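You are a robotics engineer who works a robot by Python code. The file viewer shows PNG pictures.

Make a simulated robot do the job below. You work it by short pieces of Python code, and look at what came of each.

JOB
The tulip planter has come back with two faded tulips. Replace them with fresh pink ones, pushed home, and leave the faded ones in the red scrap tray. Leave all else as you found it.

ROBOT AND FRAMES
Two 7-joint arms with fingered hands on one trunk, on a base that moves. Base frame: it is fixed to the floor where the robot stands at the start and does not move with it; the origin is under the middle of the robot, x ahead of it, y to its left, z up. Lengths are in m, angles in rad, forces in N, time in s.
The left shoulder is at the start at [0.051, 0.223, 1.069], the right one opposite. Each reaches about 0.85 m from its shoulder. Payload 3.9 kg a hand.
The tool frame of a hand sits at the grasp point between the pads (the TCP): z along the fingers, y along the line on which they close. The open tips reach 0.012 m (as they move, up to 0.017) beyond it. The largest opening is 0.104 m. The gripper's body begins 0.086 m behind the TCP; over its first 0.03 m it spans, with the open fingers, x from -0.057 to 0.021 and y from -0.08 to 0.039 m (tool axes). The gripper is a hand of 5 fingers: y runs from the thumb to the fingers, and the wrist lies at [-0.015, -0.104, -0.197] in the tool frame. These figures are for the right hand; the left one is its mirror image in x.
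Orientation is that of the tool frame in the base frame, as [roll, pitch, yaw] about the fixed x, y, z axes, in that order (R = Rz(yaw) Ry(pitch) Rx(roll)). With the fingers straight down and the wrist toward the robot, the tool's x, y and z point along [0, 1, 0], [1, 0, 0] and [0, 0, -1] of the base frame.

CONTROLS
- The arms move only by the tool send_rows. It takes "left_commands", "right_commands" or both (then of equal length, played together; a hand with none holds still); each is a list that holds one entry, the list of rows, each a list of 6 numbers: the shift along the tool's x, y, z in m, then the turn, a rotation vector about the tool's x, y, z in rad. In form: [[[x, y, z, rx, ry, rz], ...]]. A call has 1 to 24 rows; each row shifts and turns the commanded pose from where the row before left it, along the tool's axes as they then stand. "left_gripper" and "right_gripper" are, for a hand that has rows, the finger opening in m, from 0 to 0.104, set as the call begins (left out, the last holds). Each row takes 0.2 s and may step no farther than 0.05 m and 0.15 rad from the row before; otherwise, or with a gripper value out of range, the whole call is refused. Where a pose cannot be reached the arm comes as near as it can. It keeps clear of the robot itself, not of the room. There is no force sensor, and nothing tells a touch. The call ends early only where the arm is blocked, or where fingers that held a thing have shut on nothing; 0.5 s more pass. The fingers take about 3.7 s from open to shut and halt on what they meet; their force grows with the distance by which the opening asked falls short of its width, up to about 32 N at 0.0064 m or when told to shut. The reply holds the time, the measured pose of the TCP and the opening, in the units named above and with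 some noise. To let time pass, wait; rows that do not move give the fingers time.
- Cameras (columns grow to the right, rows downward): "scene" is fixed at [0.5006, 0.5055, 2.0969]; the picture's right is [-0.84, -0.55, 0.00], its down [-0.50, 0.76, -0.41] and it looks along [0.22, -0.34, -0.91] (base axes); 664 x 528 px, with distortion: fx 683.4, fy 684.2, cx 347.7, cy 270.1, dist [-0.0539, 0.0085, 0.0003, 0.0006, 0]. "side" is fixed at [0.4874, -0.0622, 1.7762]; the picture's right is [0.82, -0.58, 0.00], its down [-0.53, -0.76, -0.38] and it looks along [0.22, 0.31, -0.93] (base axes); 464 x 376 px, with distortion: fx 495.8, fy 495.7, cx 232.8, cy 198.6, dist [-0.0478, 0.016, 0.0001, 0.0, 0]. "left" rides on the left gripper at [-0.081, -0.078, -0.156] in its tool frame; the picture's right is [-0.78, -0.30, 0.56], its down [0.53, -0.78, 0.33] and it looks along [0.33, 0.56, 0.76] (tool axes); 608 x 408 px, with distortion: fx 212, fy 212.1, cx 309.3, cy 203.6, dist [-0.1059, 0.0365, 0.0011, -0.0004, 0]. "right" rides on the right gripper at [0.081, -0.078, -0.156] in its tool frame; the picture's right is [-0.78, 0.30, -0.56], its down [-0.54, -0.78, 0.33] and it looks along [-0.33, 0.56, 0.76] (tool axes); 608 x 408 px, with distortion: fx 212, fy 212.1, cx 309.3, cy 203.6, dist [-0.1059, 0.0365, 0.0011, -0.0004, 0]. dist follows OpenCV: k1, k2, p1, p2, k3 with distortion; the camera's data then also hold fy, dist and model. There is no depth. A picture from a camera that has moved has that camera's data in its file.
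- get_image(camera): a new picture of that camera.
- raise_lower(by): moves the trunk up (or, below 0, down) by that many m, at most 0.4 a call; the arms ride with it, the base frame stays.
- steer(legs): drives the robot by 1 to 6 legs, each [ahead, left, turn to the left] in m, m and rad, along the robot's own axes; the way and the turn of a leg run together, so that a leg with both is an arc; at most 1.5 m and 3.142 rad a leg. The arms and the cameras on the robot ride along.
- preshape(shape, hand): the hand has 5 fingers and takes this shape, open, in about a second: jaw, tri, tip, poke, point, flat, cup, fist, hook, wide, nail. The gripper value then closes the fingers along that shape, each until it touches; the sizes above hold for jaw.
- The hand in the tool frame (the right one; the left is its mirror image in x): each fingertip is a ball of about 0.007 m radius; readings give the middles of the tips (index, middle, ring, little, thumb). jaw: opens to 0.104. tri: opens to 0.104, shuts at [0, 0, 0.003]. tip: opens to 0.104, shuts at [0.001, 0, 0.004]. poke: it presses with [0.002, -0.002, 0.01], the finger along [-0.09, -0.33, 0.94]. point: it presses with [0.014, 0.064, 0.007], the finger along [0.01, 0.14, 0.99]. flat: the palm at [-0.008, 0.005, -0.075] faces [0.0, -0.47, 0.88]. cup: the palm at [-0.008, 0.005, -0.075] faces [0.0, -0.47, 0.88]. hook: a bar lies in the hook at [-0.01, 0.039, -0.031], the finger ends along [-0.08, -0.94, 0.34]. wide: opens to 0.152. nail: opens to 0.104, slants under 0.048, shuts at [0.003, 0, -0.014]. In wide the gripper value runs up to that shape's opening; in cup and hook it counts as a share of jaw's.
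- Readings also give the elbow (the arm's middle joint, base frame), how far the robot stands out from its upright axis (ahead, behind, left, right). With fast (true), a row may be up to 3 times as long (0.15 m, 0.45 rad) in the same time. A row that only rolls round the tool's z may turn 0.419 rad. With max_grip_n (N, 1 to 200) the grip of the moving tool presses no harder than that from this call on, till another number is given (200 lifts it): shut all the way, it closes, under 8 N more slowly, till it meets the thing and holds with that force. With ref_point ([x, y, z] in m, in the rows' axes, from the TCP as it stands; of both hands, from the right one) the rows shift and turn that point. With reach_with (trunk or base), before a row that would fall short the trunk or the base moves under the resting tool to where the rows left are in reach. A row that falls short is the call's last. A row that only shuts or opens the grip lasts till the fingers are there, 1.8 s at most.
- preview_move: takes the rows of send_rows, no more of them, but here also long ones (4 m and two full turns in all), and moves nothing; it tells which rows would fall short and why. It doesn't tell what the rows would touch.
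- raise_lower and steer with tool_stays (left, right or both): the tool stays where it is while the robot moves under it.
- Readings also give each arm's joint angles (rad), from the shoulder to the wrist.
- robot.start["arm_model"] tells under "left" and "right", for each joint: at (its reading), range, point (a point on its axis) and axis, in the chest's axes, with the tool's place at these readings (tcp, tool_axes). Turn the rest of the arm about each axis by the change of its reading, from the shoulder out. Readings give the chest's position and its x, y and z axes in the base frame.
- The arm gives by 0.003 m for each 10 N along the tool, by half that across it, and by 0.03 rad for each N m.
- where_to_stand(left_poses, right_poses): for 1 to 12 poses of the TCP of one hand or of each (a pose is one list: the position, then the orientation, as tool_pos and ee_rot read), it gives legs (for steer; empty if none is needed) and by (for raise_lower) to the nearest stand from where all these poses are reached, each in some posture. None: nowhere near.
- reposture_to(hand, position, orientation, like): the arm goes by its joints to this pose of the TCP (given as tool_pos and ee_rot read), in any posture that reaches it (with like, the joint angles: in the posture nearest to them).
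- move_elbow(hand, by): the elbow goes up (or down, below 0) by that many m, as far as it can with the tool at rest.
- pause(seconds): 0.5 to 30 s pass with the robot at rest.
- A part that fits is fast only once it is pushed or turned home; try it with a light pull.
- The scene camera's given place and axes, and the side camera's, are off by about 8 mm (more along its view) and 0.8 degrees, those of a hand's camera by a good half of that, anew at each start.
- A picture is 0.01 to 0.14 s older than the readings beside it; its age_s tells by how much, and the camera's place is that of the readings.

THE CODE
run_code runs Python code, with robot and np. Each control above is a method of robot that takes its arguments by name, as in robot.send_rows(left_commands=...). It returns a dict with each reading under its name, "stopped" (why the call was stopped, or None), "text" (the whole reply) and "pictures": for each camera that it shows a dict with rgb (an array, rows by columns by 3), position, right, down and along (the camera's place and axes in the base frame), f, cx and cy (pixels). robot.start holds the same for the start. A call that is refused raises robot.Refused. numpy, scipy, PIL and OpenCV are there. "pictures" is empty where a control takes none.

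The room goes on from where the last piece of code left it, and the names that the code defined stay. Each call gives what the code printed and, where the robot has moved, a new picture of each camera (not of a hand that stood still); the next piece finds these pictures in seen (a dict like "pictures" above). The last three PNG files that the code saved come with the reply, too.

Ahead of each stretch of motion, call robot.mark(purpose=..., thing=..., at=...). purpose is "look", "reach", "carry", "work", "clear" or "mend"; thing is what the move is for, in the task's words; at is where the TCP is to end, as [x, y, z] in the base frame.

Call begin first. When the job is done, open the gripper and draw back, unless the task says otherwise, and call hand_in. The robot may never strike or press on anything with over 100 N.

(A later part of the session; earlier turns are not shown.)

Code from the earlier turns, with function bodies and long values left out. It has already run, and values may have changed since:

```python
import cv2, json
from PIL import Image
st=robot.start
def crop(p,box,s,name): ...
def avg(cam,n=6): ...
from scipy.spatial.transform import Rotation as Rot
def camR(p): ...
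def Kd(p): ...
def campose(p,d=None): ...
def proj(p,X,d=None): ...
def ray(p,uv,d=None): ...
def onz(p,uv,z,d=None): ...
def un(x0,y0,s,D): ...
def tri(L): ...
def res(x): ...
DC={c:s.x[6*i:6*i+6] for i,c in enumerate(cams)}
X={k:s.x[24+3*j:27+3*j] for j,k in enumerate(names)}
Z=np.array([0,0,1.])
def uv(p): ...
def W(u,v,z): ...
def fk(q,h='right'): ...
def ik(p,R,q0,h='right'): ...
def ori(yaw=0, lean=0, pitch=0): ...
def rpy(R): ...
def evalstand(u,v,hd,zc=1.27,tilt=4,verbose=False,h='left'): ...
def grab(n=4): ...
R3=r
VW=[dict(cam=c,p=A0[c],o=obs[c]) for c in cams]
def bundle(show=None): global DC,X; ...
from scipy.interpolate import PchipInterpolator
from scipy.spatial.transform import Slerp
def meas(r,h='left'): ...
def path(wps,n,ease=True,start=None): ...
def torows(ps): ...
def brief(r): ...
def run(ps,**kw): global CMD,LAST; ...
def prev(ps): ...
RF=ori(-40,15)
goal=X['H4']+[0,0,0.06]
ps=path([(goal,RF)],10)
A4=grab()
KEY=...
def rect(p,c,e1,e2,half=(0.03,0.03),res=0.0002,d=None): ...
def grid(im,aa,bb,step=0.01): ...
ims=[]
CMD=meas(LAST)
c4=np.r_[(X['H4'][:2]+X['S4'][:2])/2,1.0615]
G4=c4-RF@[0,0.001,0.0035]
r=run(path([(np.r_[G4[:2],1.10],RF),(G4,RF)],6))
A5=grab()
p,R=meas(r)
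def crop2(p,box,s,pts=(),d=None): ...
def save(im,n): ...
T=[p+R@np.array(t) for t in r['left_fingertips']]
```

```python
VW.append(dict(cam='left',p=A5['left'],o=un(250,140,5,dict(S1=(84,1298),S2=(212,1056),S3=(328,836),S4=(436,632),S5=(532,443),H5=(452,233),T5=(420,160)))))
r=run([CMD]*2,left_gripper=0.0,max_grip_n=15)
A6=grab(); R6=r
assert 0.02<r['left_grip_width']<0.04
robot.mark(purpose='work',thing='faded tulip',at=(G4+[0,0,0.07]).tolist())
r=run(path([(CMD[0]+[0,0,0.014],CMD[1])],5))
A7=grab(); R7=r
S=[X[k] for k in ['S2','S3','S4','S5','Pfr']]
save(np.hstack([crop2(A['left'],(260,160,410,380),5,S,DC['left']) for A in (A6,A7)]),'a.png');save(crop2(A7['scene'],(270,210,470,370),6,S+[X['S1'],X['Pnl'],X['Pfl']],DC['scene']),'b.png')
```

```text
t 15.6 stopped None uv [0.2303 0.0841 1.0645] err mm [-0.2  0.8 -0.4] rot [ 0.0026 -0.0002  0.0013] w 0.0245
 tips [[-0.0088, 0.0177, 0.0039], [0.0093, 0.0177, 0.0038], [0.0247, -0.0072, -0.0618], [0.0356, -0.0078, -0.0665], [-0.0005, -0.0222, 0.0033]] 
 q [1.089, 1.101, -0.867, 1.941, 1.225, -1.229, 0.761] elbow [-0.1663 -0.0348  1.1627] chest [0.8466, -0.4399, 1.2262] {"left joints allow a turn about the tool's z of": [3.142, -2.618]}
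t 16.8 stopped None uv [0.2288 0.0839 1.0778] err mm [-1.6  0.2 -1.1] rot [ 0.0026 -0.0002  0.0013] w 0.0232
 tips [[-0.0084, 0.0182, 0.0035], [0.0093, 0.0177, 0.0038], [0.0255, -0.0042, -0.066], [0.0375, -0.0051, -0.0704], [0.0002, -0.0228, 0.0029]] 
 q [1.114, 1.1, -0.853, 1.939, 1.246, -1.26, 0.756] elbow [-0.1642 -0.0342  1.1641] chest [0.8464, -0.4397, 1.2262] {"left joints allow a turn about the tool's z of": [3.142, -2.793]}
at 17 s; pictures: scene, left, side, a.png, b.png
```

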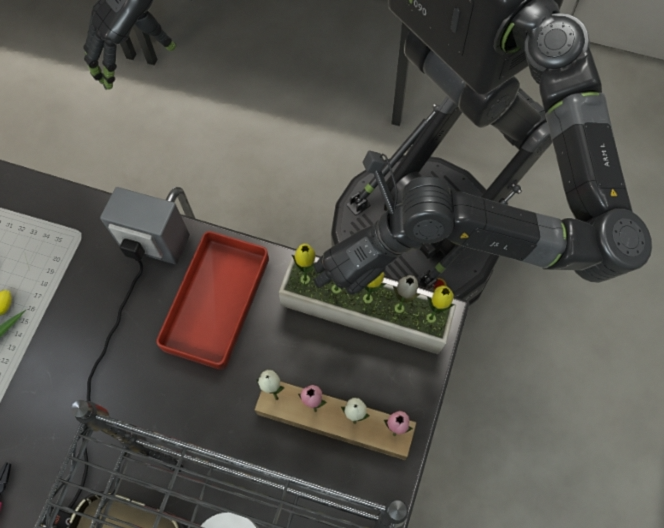

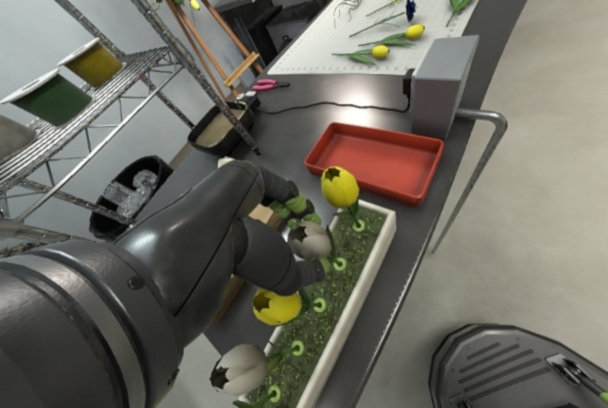

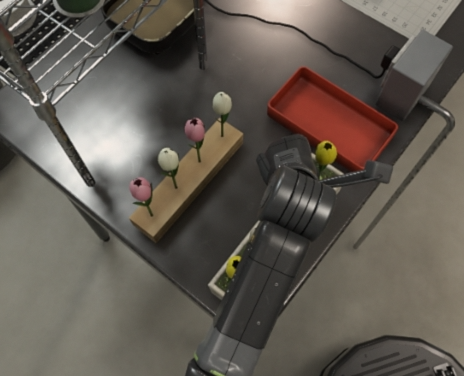

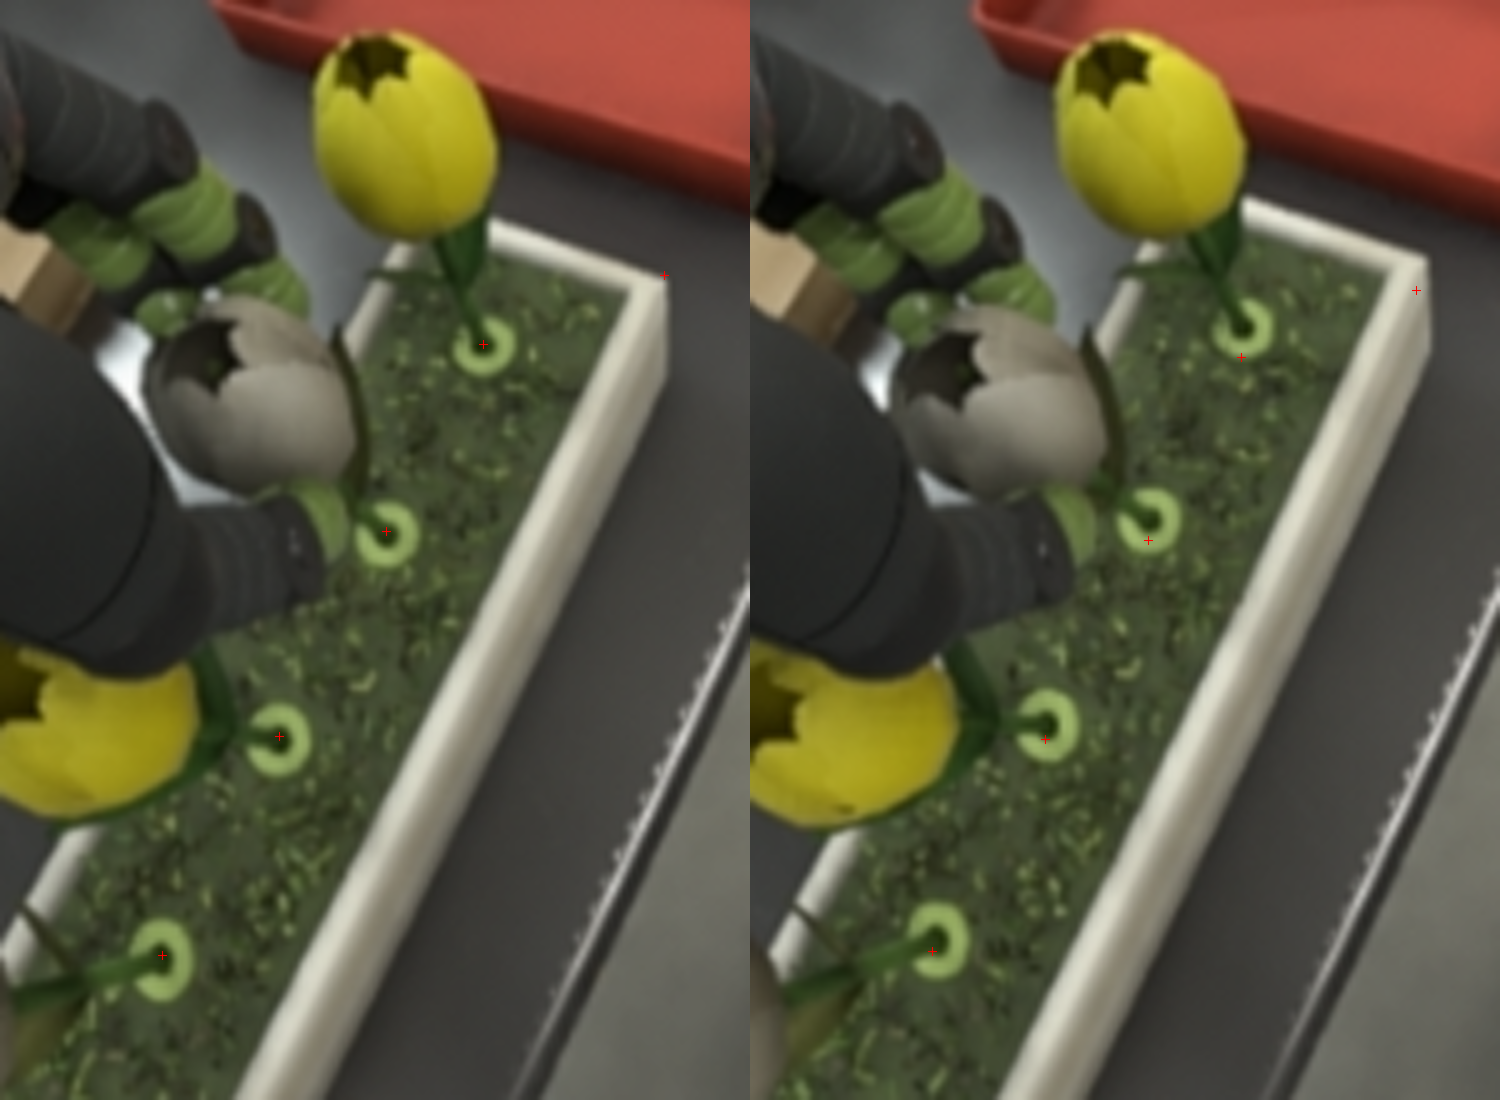

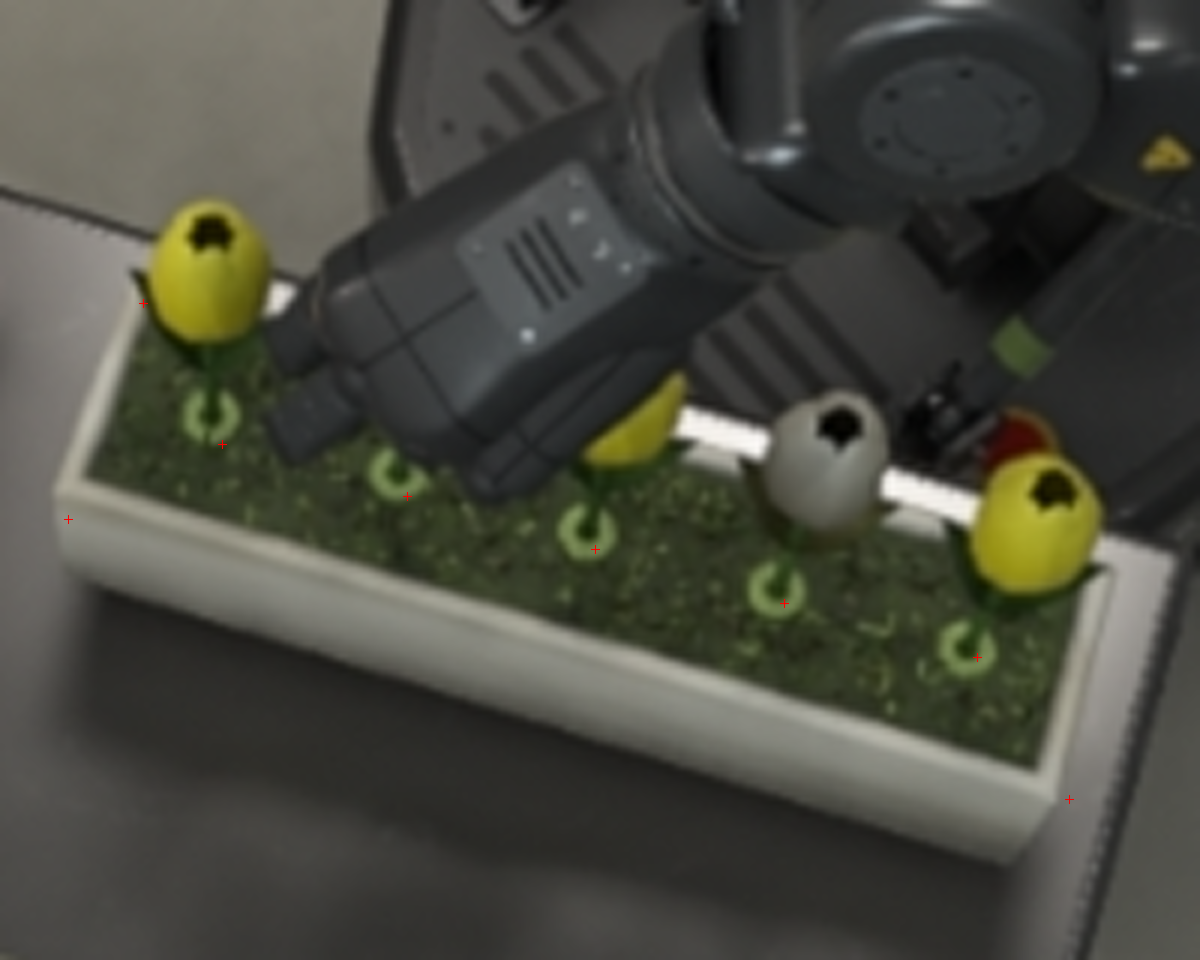

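```python
CR=meas(LAST,'right'); print(uv(CR[0]))
def torows2(ps,s0):
    p,R=s0; rows=[]
    for q,Q in ps:
        rows.append([float(x) for x in np.r_[R.T@(q-p),Rot.from_matrix(R.T@Q).as_rotvec()]]); p,R=q,Q
    return rows
FT=np.array([-0.0025,0.0586,0.0034])  # between index and middle tip
for yaw,lean,pitch in [(0,0,22),(-10,0,22),(0,5,15)]:
    RH=ori(yaw,lean,pitch)
    at=lambda u,v,z:(W(u,v,z)-RH@FT,RH)
    psr=path([at(.33,.015,1.05),at(.266,.056,.99),at(.264,.062,.968)],18,start=CR)
    r=robot.preview_move(right_commands=[torows2(psr,CR)]); print(yaw,lean,pitch,r['text'])
    print([uv(psr[-1][0]+RH@t) for t in np.array(LAST['right_fingertips'])])
    Rc=np.array(LAST['chest axes']).T; c=np.array(LAST['chest position']); q=np.array(LAST['right_joint angles'])
    for p,R in psr[2::3]: q,e,m=ik(Rc.T@(p-c),Rc.T@R,q,'right')
    print(q,e,uv(c+Rc@fk(q)[2][3]),uv(c+Rc@fk(q)[2][5]))
bundle(['S2','S4','H4','Pfr','Pnr','Pnl','Pfl'])
```

```text
[ 0.6143 -0.0913  1.2364]
0 0 22 every row is in reach
right fingertips at the last pose, as now bent (base frame): [[0.8, 0.112, 0.97], [0.816, 0.118, 0.97], [0.833, 0.122, 0.973], [0.85, 0.118, 0.99], [0.837, 0.01, 0.927]]
[array([0.2552, 0.0618, 0.9689]), array([0.2727, 0.0622, 0.9671]), array([0.2896, 0.062 , 0.971 ]), array([0.3042, 0.0511, 0.9885]), array([ 0.2608, -0.0473,  0.9252])]
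[ 1.4332  0.0452 -1.8439  1.712  -2.8495  1.0332 -1.589 ] 0.020458752386838433 [ 0.5263 -0.3164  1.1724] [ 0.2765 -0.1643  1.093 ]
-10 0 22 every row is in reach
right fingertips at the last pose, as now bent (base frame): [[0.8, 0.114, 0.97], [0.816, 0.117, 0.97], [0.833, 0.118, 0.973], [0.849, 0.111, 0.99], [0.819, 0.007, 0.927]]
[array([0.2553, 0.0633, 0.9689]), array([0.2726, 0.0606, 0.9671]), array([0.2892, 0.0575, 0.971 ]), array([0.3017, 0.0443, 0.9885]), array([ 0.2419, -0.0451,  0.9252])]
[ 1.539  -0.0985 -1.9549  1.673  -2.7707  1.1995 -1.346 ] 0.017438236647382203 [ 0.4886 -0.2896  1.205 ] [ 0.237  -0.1631  1.093 ]
0 5 15 every row is in reach
right fingertips at the last pose, as now bent (base frame): [[0.8, 0.113, 0.97], [0.816, 0.118, 0.971], [0.832, 0.122, 0.976], [0.847, 0.119, 0.995], [0.838, 0.006, 0.941]]
[array([0.2552, 0.0621, 0.9682]), array([0.2727, 0.0618, 0.9678]), array([0.2893, 0.0618, 0.9731]), array([0.302 , 0.0528, 0.993 ]), array([ 0.2607, -0.0517,  0.9386])]
[ 1.5409 -0.0351 -1.8648  1.6593 -2.6084  1.0881 -1.678 ] 0.01316206781470775 [ 0.5064 -0.2991  1.2072] [ 0.259  -0.1475  1.12  ]
scene rms 0.3 [-0. -0.  0. -0. -0. -0.] [('Pnl', [0.5, 1.1])]
side rms 0.31 [ 0. -0. -0.  0. -0.  0.] [('Rnl', [-1.7, 0.4])]
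left rms 0.21 [ 0.0002  0.0001 -0.0001 -0.0001  0.0009  0.0002] []
right rms 0.19 [ 0.     -0.0002 -0.      0.0007 -0.0001  0.0004] []
left rms 0.21 [-0.     -0.     -0.      0.0002 -0.0002 -0.0001] []
left rms 0.19 [-0.0001 -0.0001  0.      0.0002 -0.001  -0.0003] []
right rms 0.29 [-0.      0.0001  0.     -0.0007 -0.     -0.0007] []
left rms 0.15 [-0.      0.0002 -0.     -0.0009  0.0002 -0.0003] []
left rms 0.13 [-0.     -0.0001  0.0001  0.0008  0.0002  0.0006] []
{'scene': array([-0.0021, -0.0122,  0.0151, -0.0122,  0.0001, -0.0076]), 'side': array([ 0.0036,  0.0038, -0.002 ,  0.0078,  0.0065,  0.0028]), 'left': array([-0.0017,  0.0018,  0.0027,  0.0062,  0.0095, -0.0001]), 'right': array([ 0.0004, -0.0054, -0.0053,  0.0009, -0.0023, -0.0053])}
H4 [0.7714 0.1297 1.0665] [0.2316 0.0837 1.0665] [0.0011 0.001  0.0027]
Pfl [0.85   0.1913 0.9599] [0.3248 0.1198 0.9599] [0.0019 0.0013 0.0039]
Pfr [0.8725 0.1218 0.9589] [0.3261 0.0467 0.9589] [0.0017 0.0015 0.0036]
Pnl [0.5607 0.1027 0.963 ] [0.0222 0.1191 0.963 ] [0.0014 0.0012 0.0032]
Pnr [0.5825 0.0331 0.9608] [0.0228 0.0462 0.9608] [0.0015 0.0013 0.0032]
S2 [0.6607 0.0957 0.958 ] [0.1159 0.0833 0.958 ] [0.0012 0.001  0.0029]
S4 [0.7712 0.1293 0.9583] [0.2314 0.0833 0.9583] [0.0011 0.001  0.0029]
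at 17 s; pictures: scene, side
```

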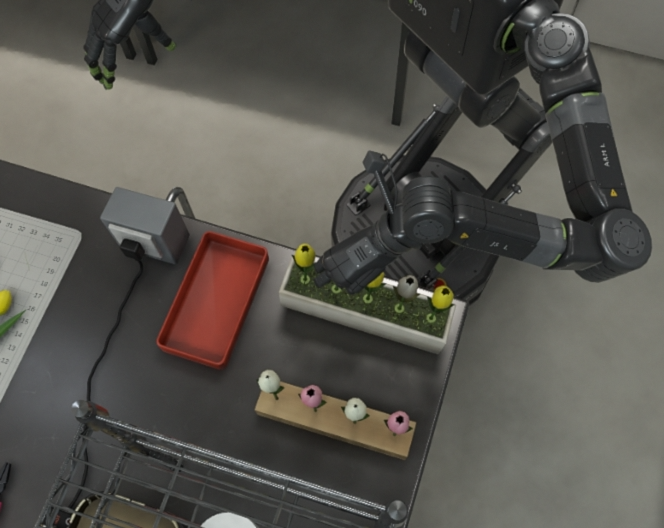

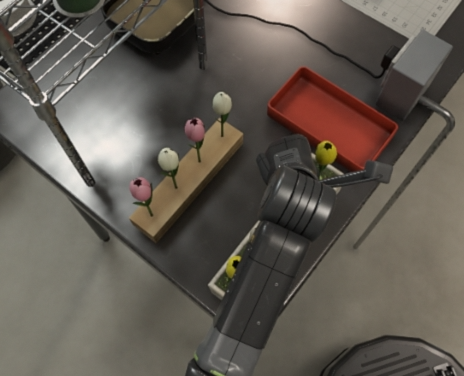

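```python
RH=ori(0,5,17)
at=lambda u,v,z:(W(u,v,z)-RH@FT,RH)
def briefR(r):
    p,R=meas(r,'right')
    print(' R uv',uv(p),'err mm(uvz)',(1000*(uv(p)-uv(CR[0]))).round(1),'rot',Rot.from_matrix(R@CR[1].T).as_rotvec(),'w',r['right_grip_width'])
    print('  tips',r['right_fingertips'],[uv(p+R@t) for t in np.array(r['right_fingertips'])[:2]],'\n  q',r['right_joint angles'],'elbow',uv(np.array(r['right_elbow'])))
def run2(pl=None,pr=None,**kw):
    global CMD,CR,LAST
    if pl and pr:
        n=max(len(pl),len(pr)); pl=pl+[pl[-1]]*(n-len(pl)); pr=pr+[pr[-1]]*(n-len(pr))
    if pl: kw['left_commands']=[torows2(pl,CMD)]
    if pr: kw['right_commands']=[torows2(pr,CR)]
    r=robot.send_rows(**kw); LAST=r
    if pl: CMD=pl[-1]
    if pr: CR=pr[-1]
    brief(r); briefR(r); return r
robot.mark(purpose='reach',thing='tulip planter',at=at(.262,.063,.964)[0].tolist())
r=run2(path([(G4,RF)],6),path([at(.33,.015,1.05),at(.266,.056,.995),at(.262,.063,.974)],16,start=CR))
A8=grab(); R8=r
p,R=meas(r,'right'); T=[p+R@np.array(t) for t in r['right_fingertips']]
save(crop2(A8['left'],(260,160,460,380),5,S+T,DC['left']),'a.png');save(crop2(A8['scene'],(270,210,470,370),6,S+T+[X['S1'],X['Pnl'],X['Pfl']],DC['scene']),'b.png');save(crop2(A8['right'],(150,40,400,280),5,S+T,DC['right']),'c.png')
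```

```text
t 20.9 stopped None uv [0.2275 0.0838 1.0634] err mm [-2.8 -0.3 -1.5] rot [0.0008 0.0005 0.0008] w 0.0232
 tips [[-0.0079, 0.0177, 0.0036], [0.0093, 0.0177, 0.0038], [0.0255, -0.0042, -0.066], [0.0375, -0.0051, -0.0704], [-0.0008, -0.0225, 0.0035]] 
 q [1.086, 1.098, -0.864, 1.939, 1.223, -1.234, 0.757] elbow [-0.1682 -0.036   1.1604] chest [0.8441, -0.4391, 1.2263] {"left joints allow a turn about the tool's z of": [3.142, -2.618], "right joints allow a turn about the tool's z of": [1.222, -0.873]}
 R uv [0.259  0.0035 0.9604] err mm(uvz) [-0.2 -2.5  0.5] rot [-0.     -0.0006  0.0003] w 0.1036
  tips [[0.0063, 0.0587, 0.0025], [-0.0112, 0.0584, 0.0043], [-0.0281, 0.0597, 0.0006], [-0.0427, 0.0562, -0.0197], [0.0007, -0.0588, 0.0021]] [array([0.2529, 0.0605, 0.9746]), array([0.2705, 0.0603, 0.9743])] 
  q [1.328, 0.019, -1.66, 1.702, -2.759, 1.21, -1.869] elbow [ 0.516  -0.3181  1.1427]
at 21 s; pictures: scene, right, left, side, a.png, b.png, c.png
```

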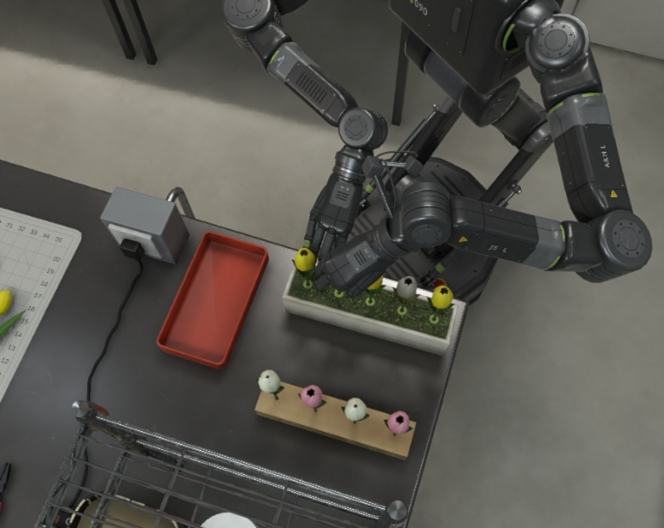

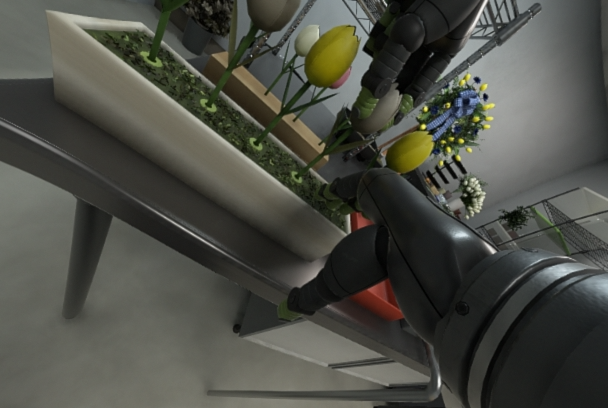

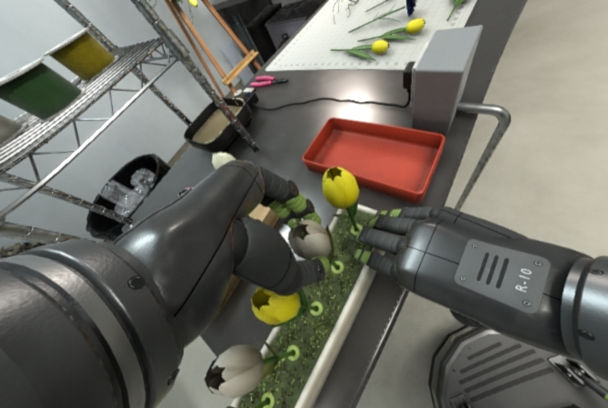

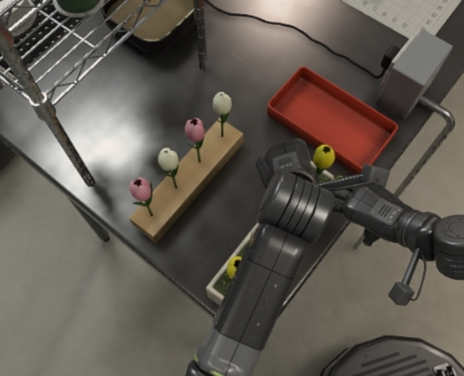

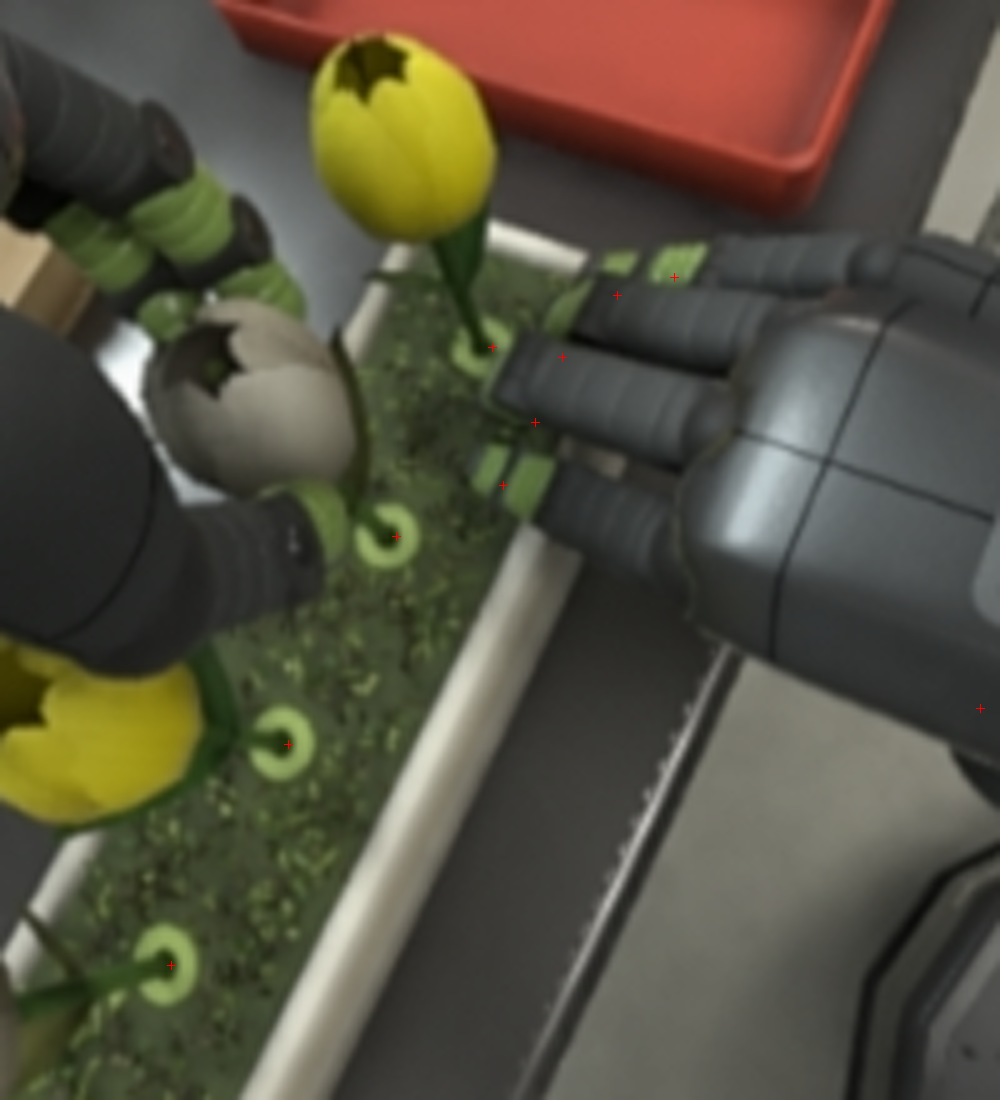

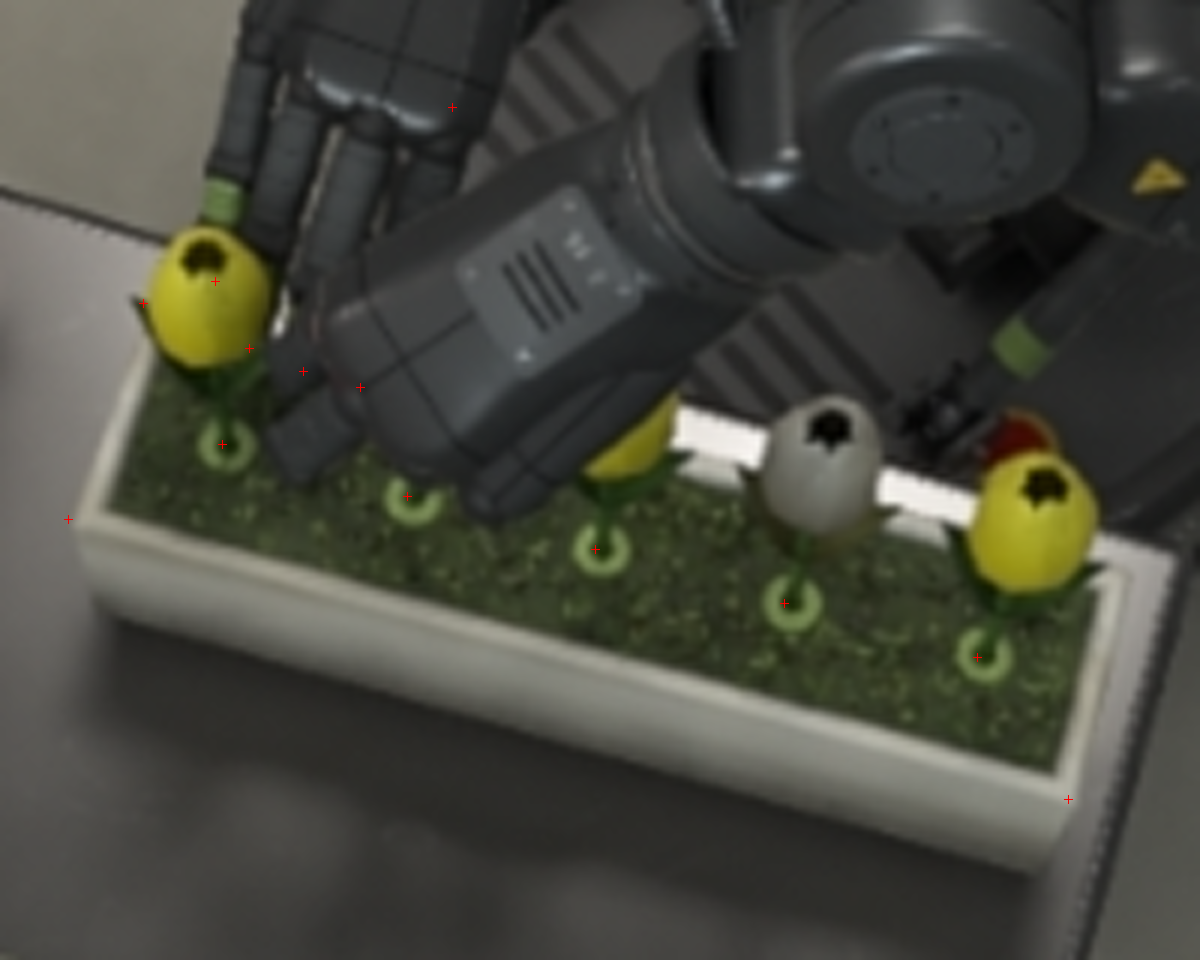

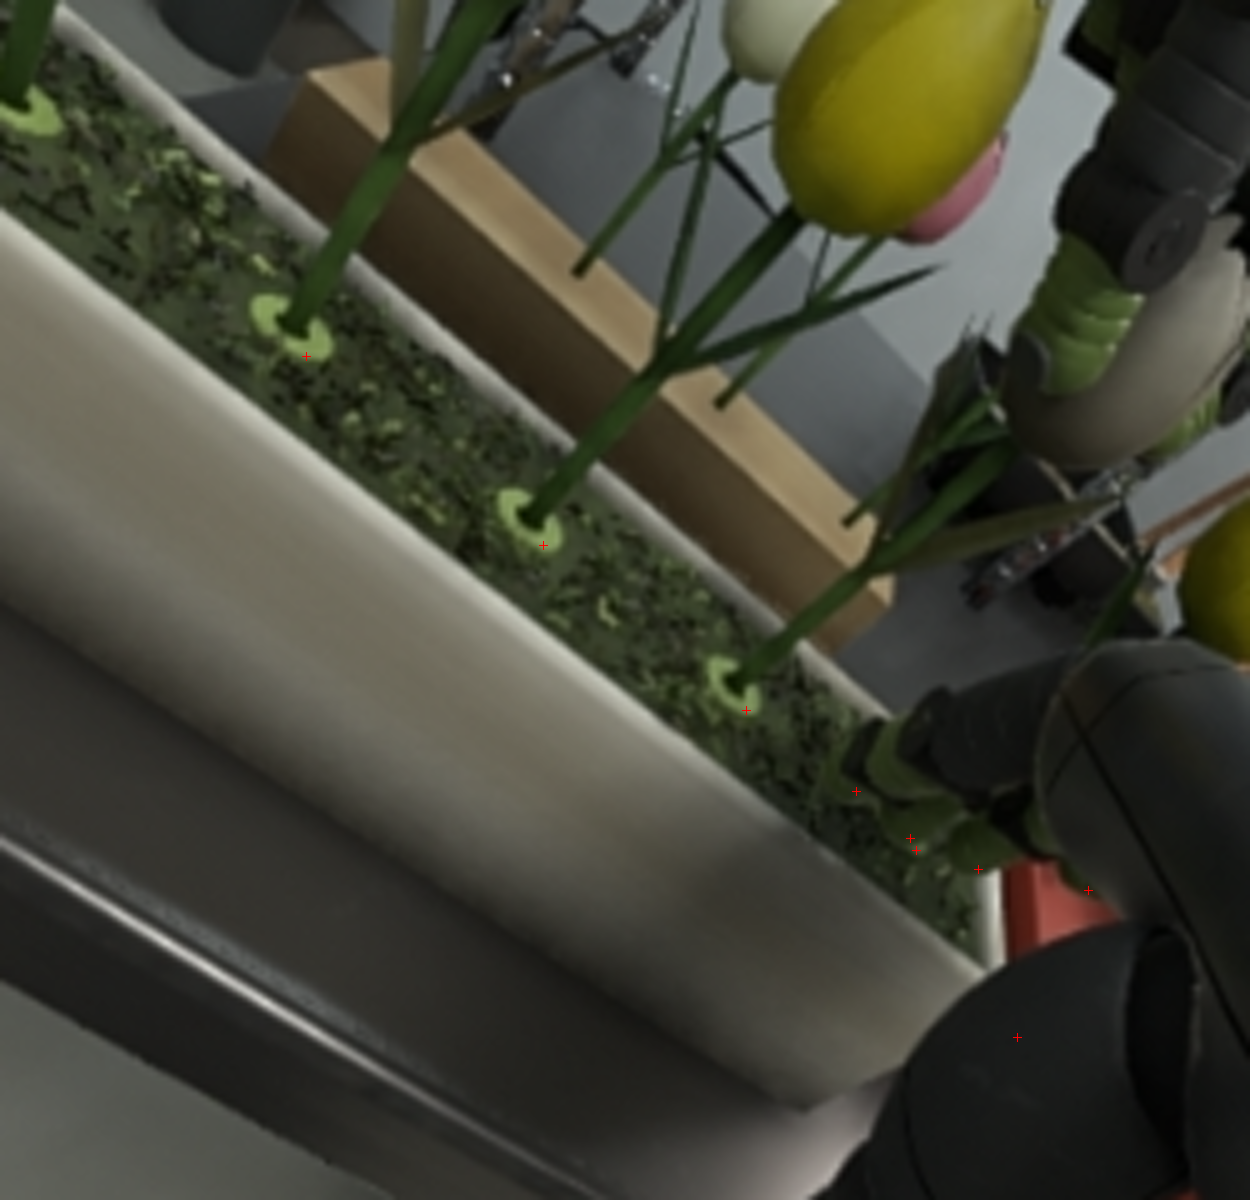

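```python
robot.mark(purpose='work',thing='tulip planter',at=at(.262,.065,.960)[0].tolist())
r=run2(None,path([at(.262,.065,.9595)],5,start=CR))
A9=grab(); R9=r
save(crop2(A9['right'],(150,40,450,280),4),'c.png')
```

```text
t 22.0 stopped None uv [0.2274 0.0836 1.0635] err mm [-2.8 -0.5 -1.4] rot [0.0016 0.0024 0.0008] w 0.0232
 tips [[-0.0079, 0.0177, 0.0036], [0.0093, 0.0177, 0.0038], [0.0255, -0.0042, -0.066], [0.0375, -0.0051, -0.0704], [-0.0008, -0.0225, 0.0035]] 
 q [1.086, 1.098, -0.864, 1.937, 1.223, -1.232, 0.757] elbow [-0.1682 -0.036   1.1604] chest [0.8438, -0.4395, 1.2268] {"right joints allow a turn about the tool's z of": [1.222, -0.873]}
 R uv [0.258  0.0044 0.9496] err mm(uvz) [-1.3 -3.6  4.2] rot [0.0081 0.0037 0.002 ] w 0.1037
  tips [[0.006, 0.0598, 0.0033], [-0.0116, 0.0597, 0.0036], [-0.0281, 0.0597, 0.0006], [-0.0427, 0.0562, -0.0197], [0.0007, -0.0588, 0.0021]] [array([0.2522, 0.0626, 0.964 ]), array([0.2697, 0.0622, 0.9651])] 
  q [1.307, 0.014, -1.677, 1.682, -2.793, 1.19, -1.854] elbow [ 0.5138 -0.3159  1.1352]
at 22 s; pictures: scene, right, side, c.png
```

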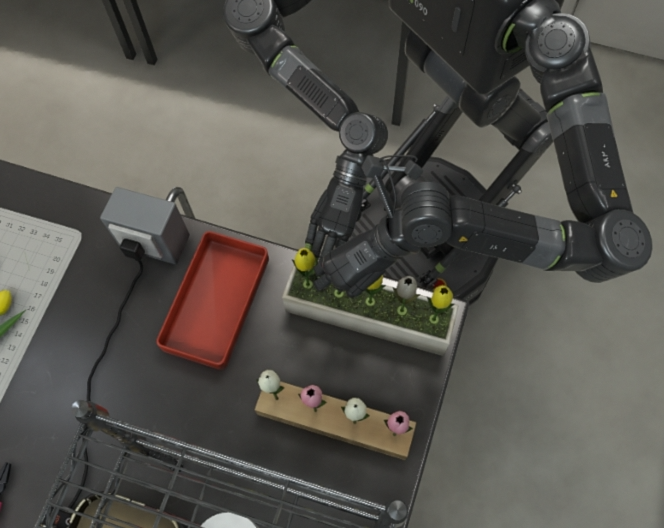

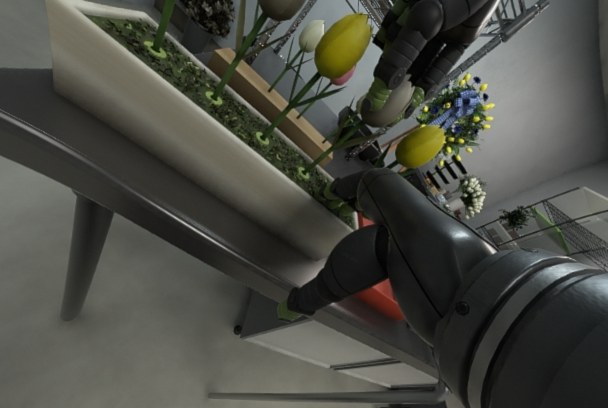

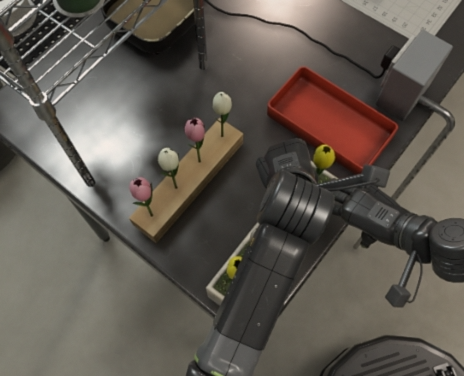

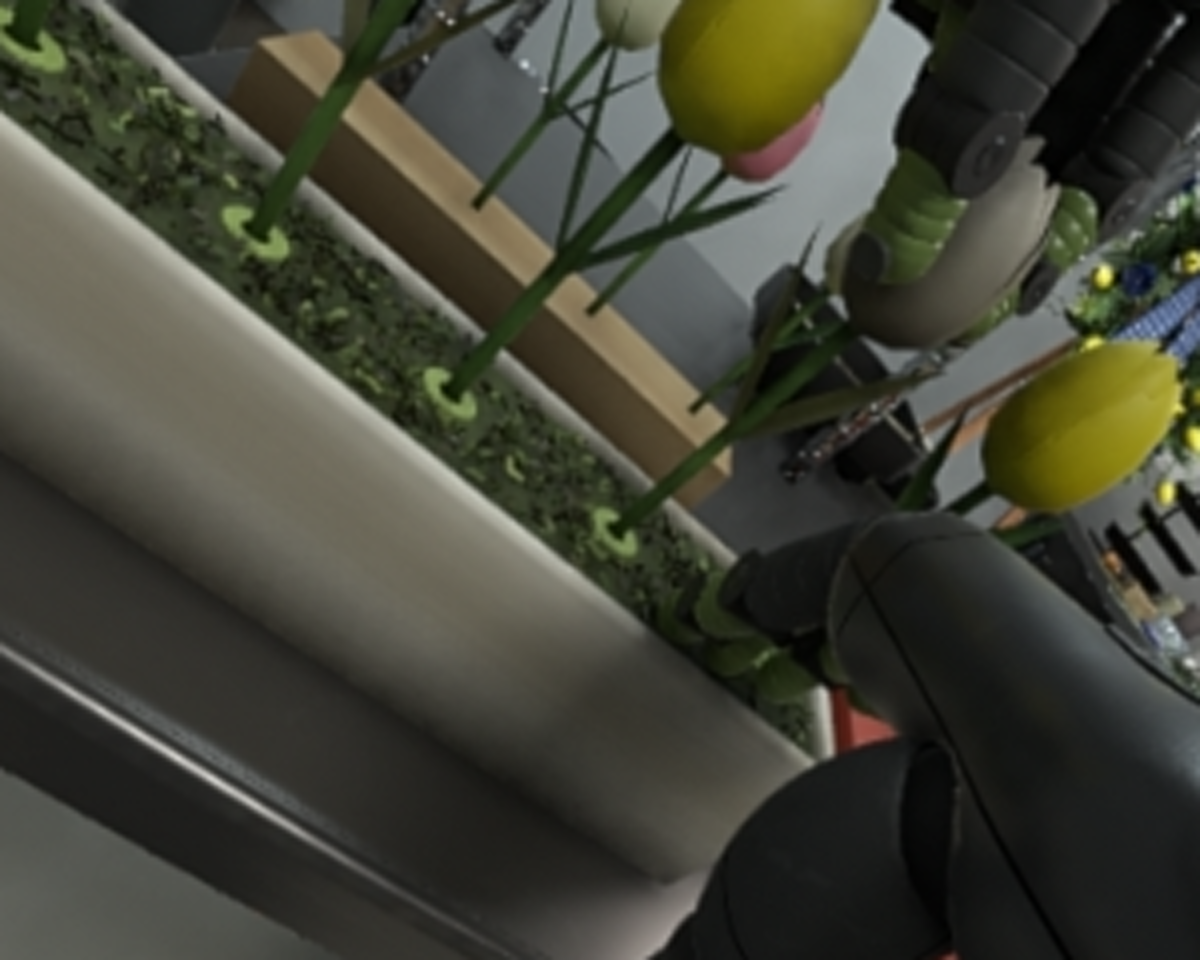

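```python
robot.mark(purpose='work',thing='faded tulip',at=(G4+[0,0,0.06]).tolist())
r=run2(path([(G4+[0,0,0.018],RF)],6))
A10=grab(); R10=r
save(crop2(A10['right'],(150,20,470,280),4),'c.png')
```

```text
t 23.7 stopped None uv [0.2289 0.0846 1.0818] err mm [-1.7  0.9 -1.1] rot [0.0008 0.0005 0.0008] w 0.0231
 tips [[-0.0093, 0.0182, 0.0039], [0.0093, 0.0177, 0.0038], [0.0255, -0.0042, -0.066], [0.0375, -0.0051, -0.0704], [-0.0008, -0.0225, 0.0035]] 
 q [1.124, 1.086, -0.85, 1.93, 1.248, -1.278, 0.756] elbow [-0.1598 -0.0305  1.1656] chest [0.8436, -0.4394, 1.2268] {"left joints allow a turn about the tool's z of": [3.142, -2.793]}
 R uv [0.259  0.0063 0.9487] err mm(uvz) [-0.2 -1.7  3.3] rot [0.0103 0.0033 0.0022] w 0.1039
  tips [[0.006, 0.0598, 0.0033], [-0.0114, 0.0602, 0.0031], [-0.0281, 0.0597, 0.0006], [-0.0427, 0.0562, -0.0197], [0.0007, -0.0588, 0.0021]] [array([0.2532, 0.0644, 0.9632]), array([0.2705, 0.0643, 0.9649])] 
  q [1.307, 0.014, -1.679, 1.679, -2.796, 1.185, -1.854] elbow [ 0.5138 -0.3159  1.1352]
at 24 s; pictures: scene, left, side, c.png
```

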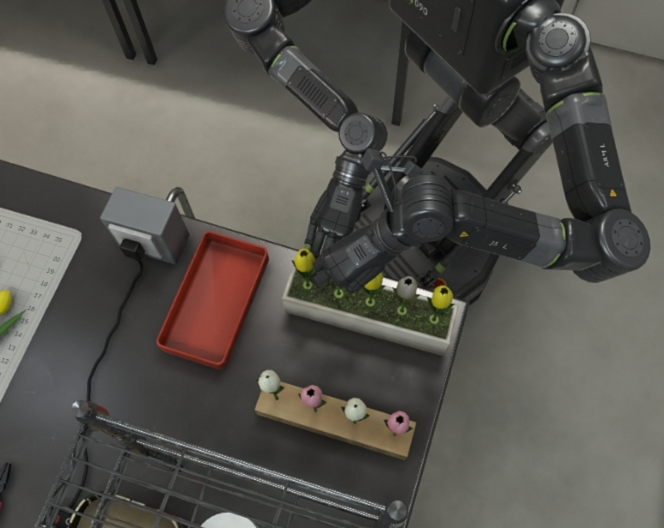

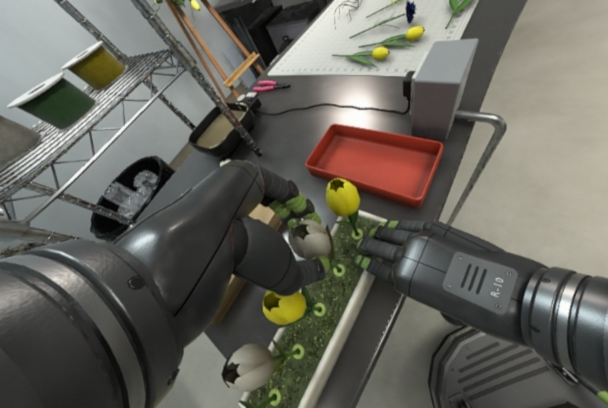

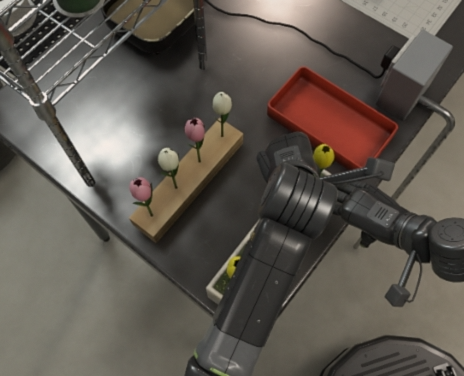

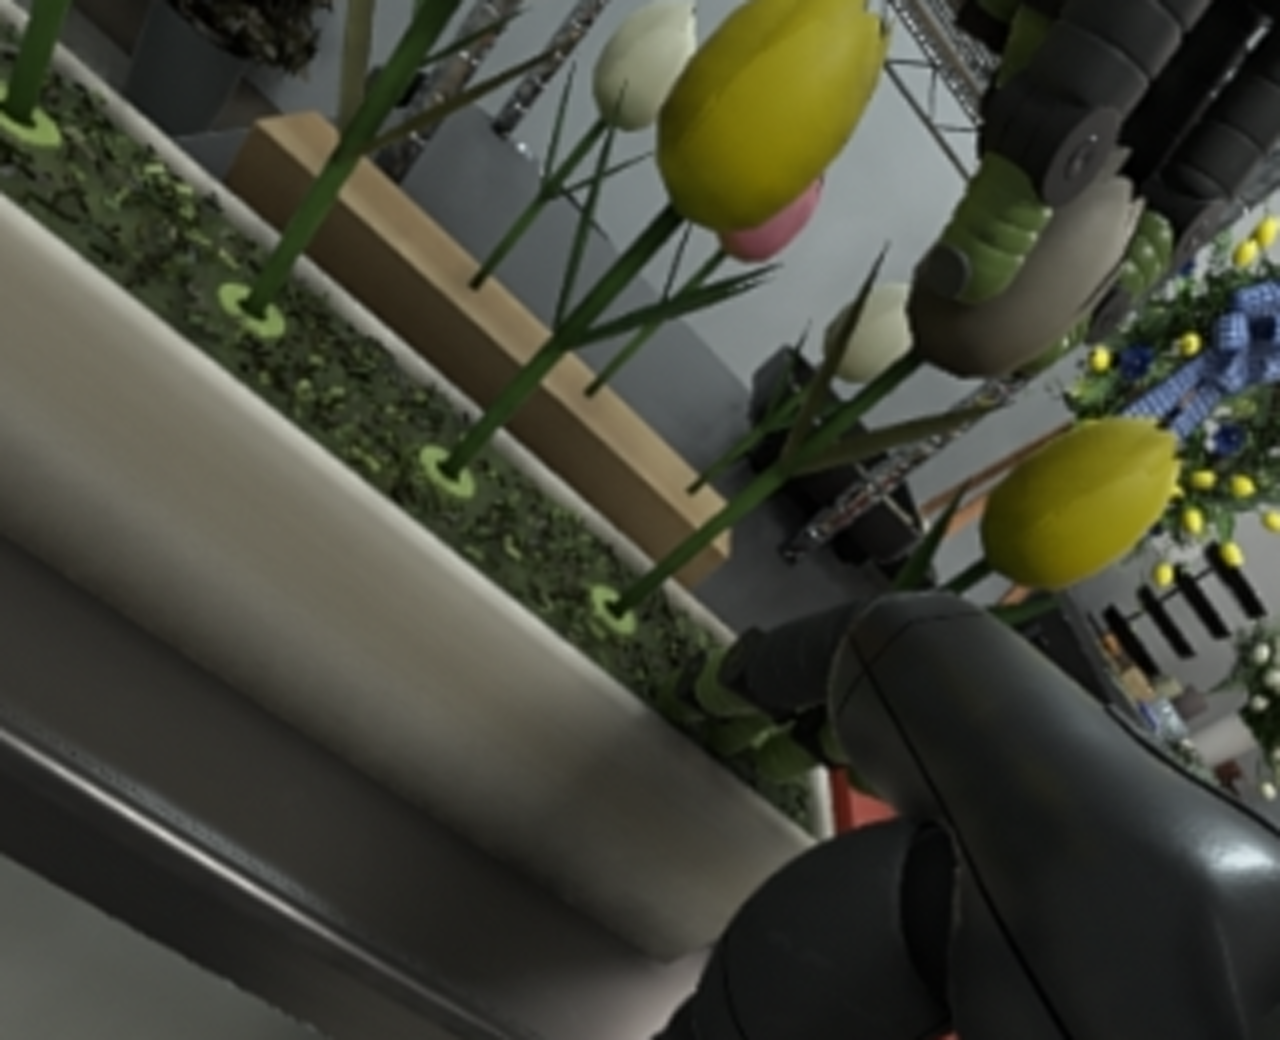

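```python
r=run2(path([(G4+[0,0,0.062],RF)],6))
A11=grab(); R11=r
save(crop2(A11['right'],(230,20,510,240),5),'c.png');save(crop2(A11['left'],(280,190,400,340),7),'a.png');save(crop2(A11['scene'],(290,240,410,330),8),'b.png')
```

```text
t 25.4 stopped None uv [0.2288 0.0833 1.125 ] err mm [-1.4 -0.4 -1.9] rot [0.0008 0.0005 0.0008] w 0.023
 tips [[-0.0084, 0.0187, 0.0047], [0.0093, 0.0177, 0.0038], [0.0255, -0.0042, -0.066], [0.0375, -0.0051, -0.0704], [-0.0008, -0.0225, 0.0035]] 
 q [1.222, 1.054, -0.815, 1.904, 1.302, -1.388, 0.75] elbow [-0.1501 -0.0254  1.1766] chest [0.8436, -0.4393, 1.2268] {"left joints allow a turn about the tool's z of": [2.269, -2.793]}
 R uv [0.2587 0.0068 0.9492] err mm(uvz) [-0.5 -1.2  3.8] rot [0.0138 0.0053 0.0025] w 0.1037
  tips [[0.0059, 0.0586, 0.0027], [-0.0111, 0.0593, 0.0037], [-0.0281, 0.0597, 0.0006], [-0.0427, 0.0562, -0.0197], [0.0007, -0.0588, 0.0021]] [array([0.2529, 0.0636, 0.9641]), array([0.2699, 0.0641, 0.9648])] 
  q [1.307, 0.014, -1.679, 1.679, -2.798, 1.185, -1.854] elbow [ 0.5118 -0.3168  1.133 ]
at 25 s; pictures: scene, left, side, c.png, a.png, b.png
```

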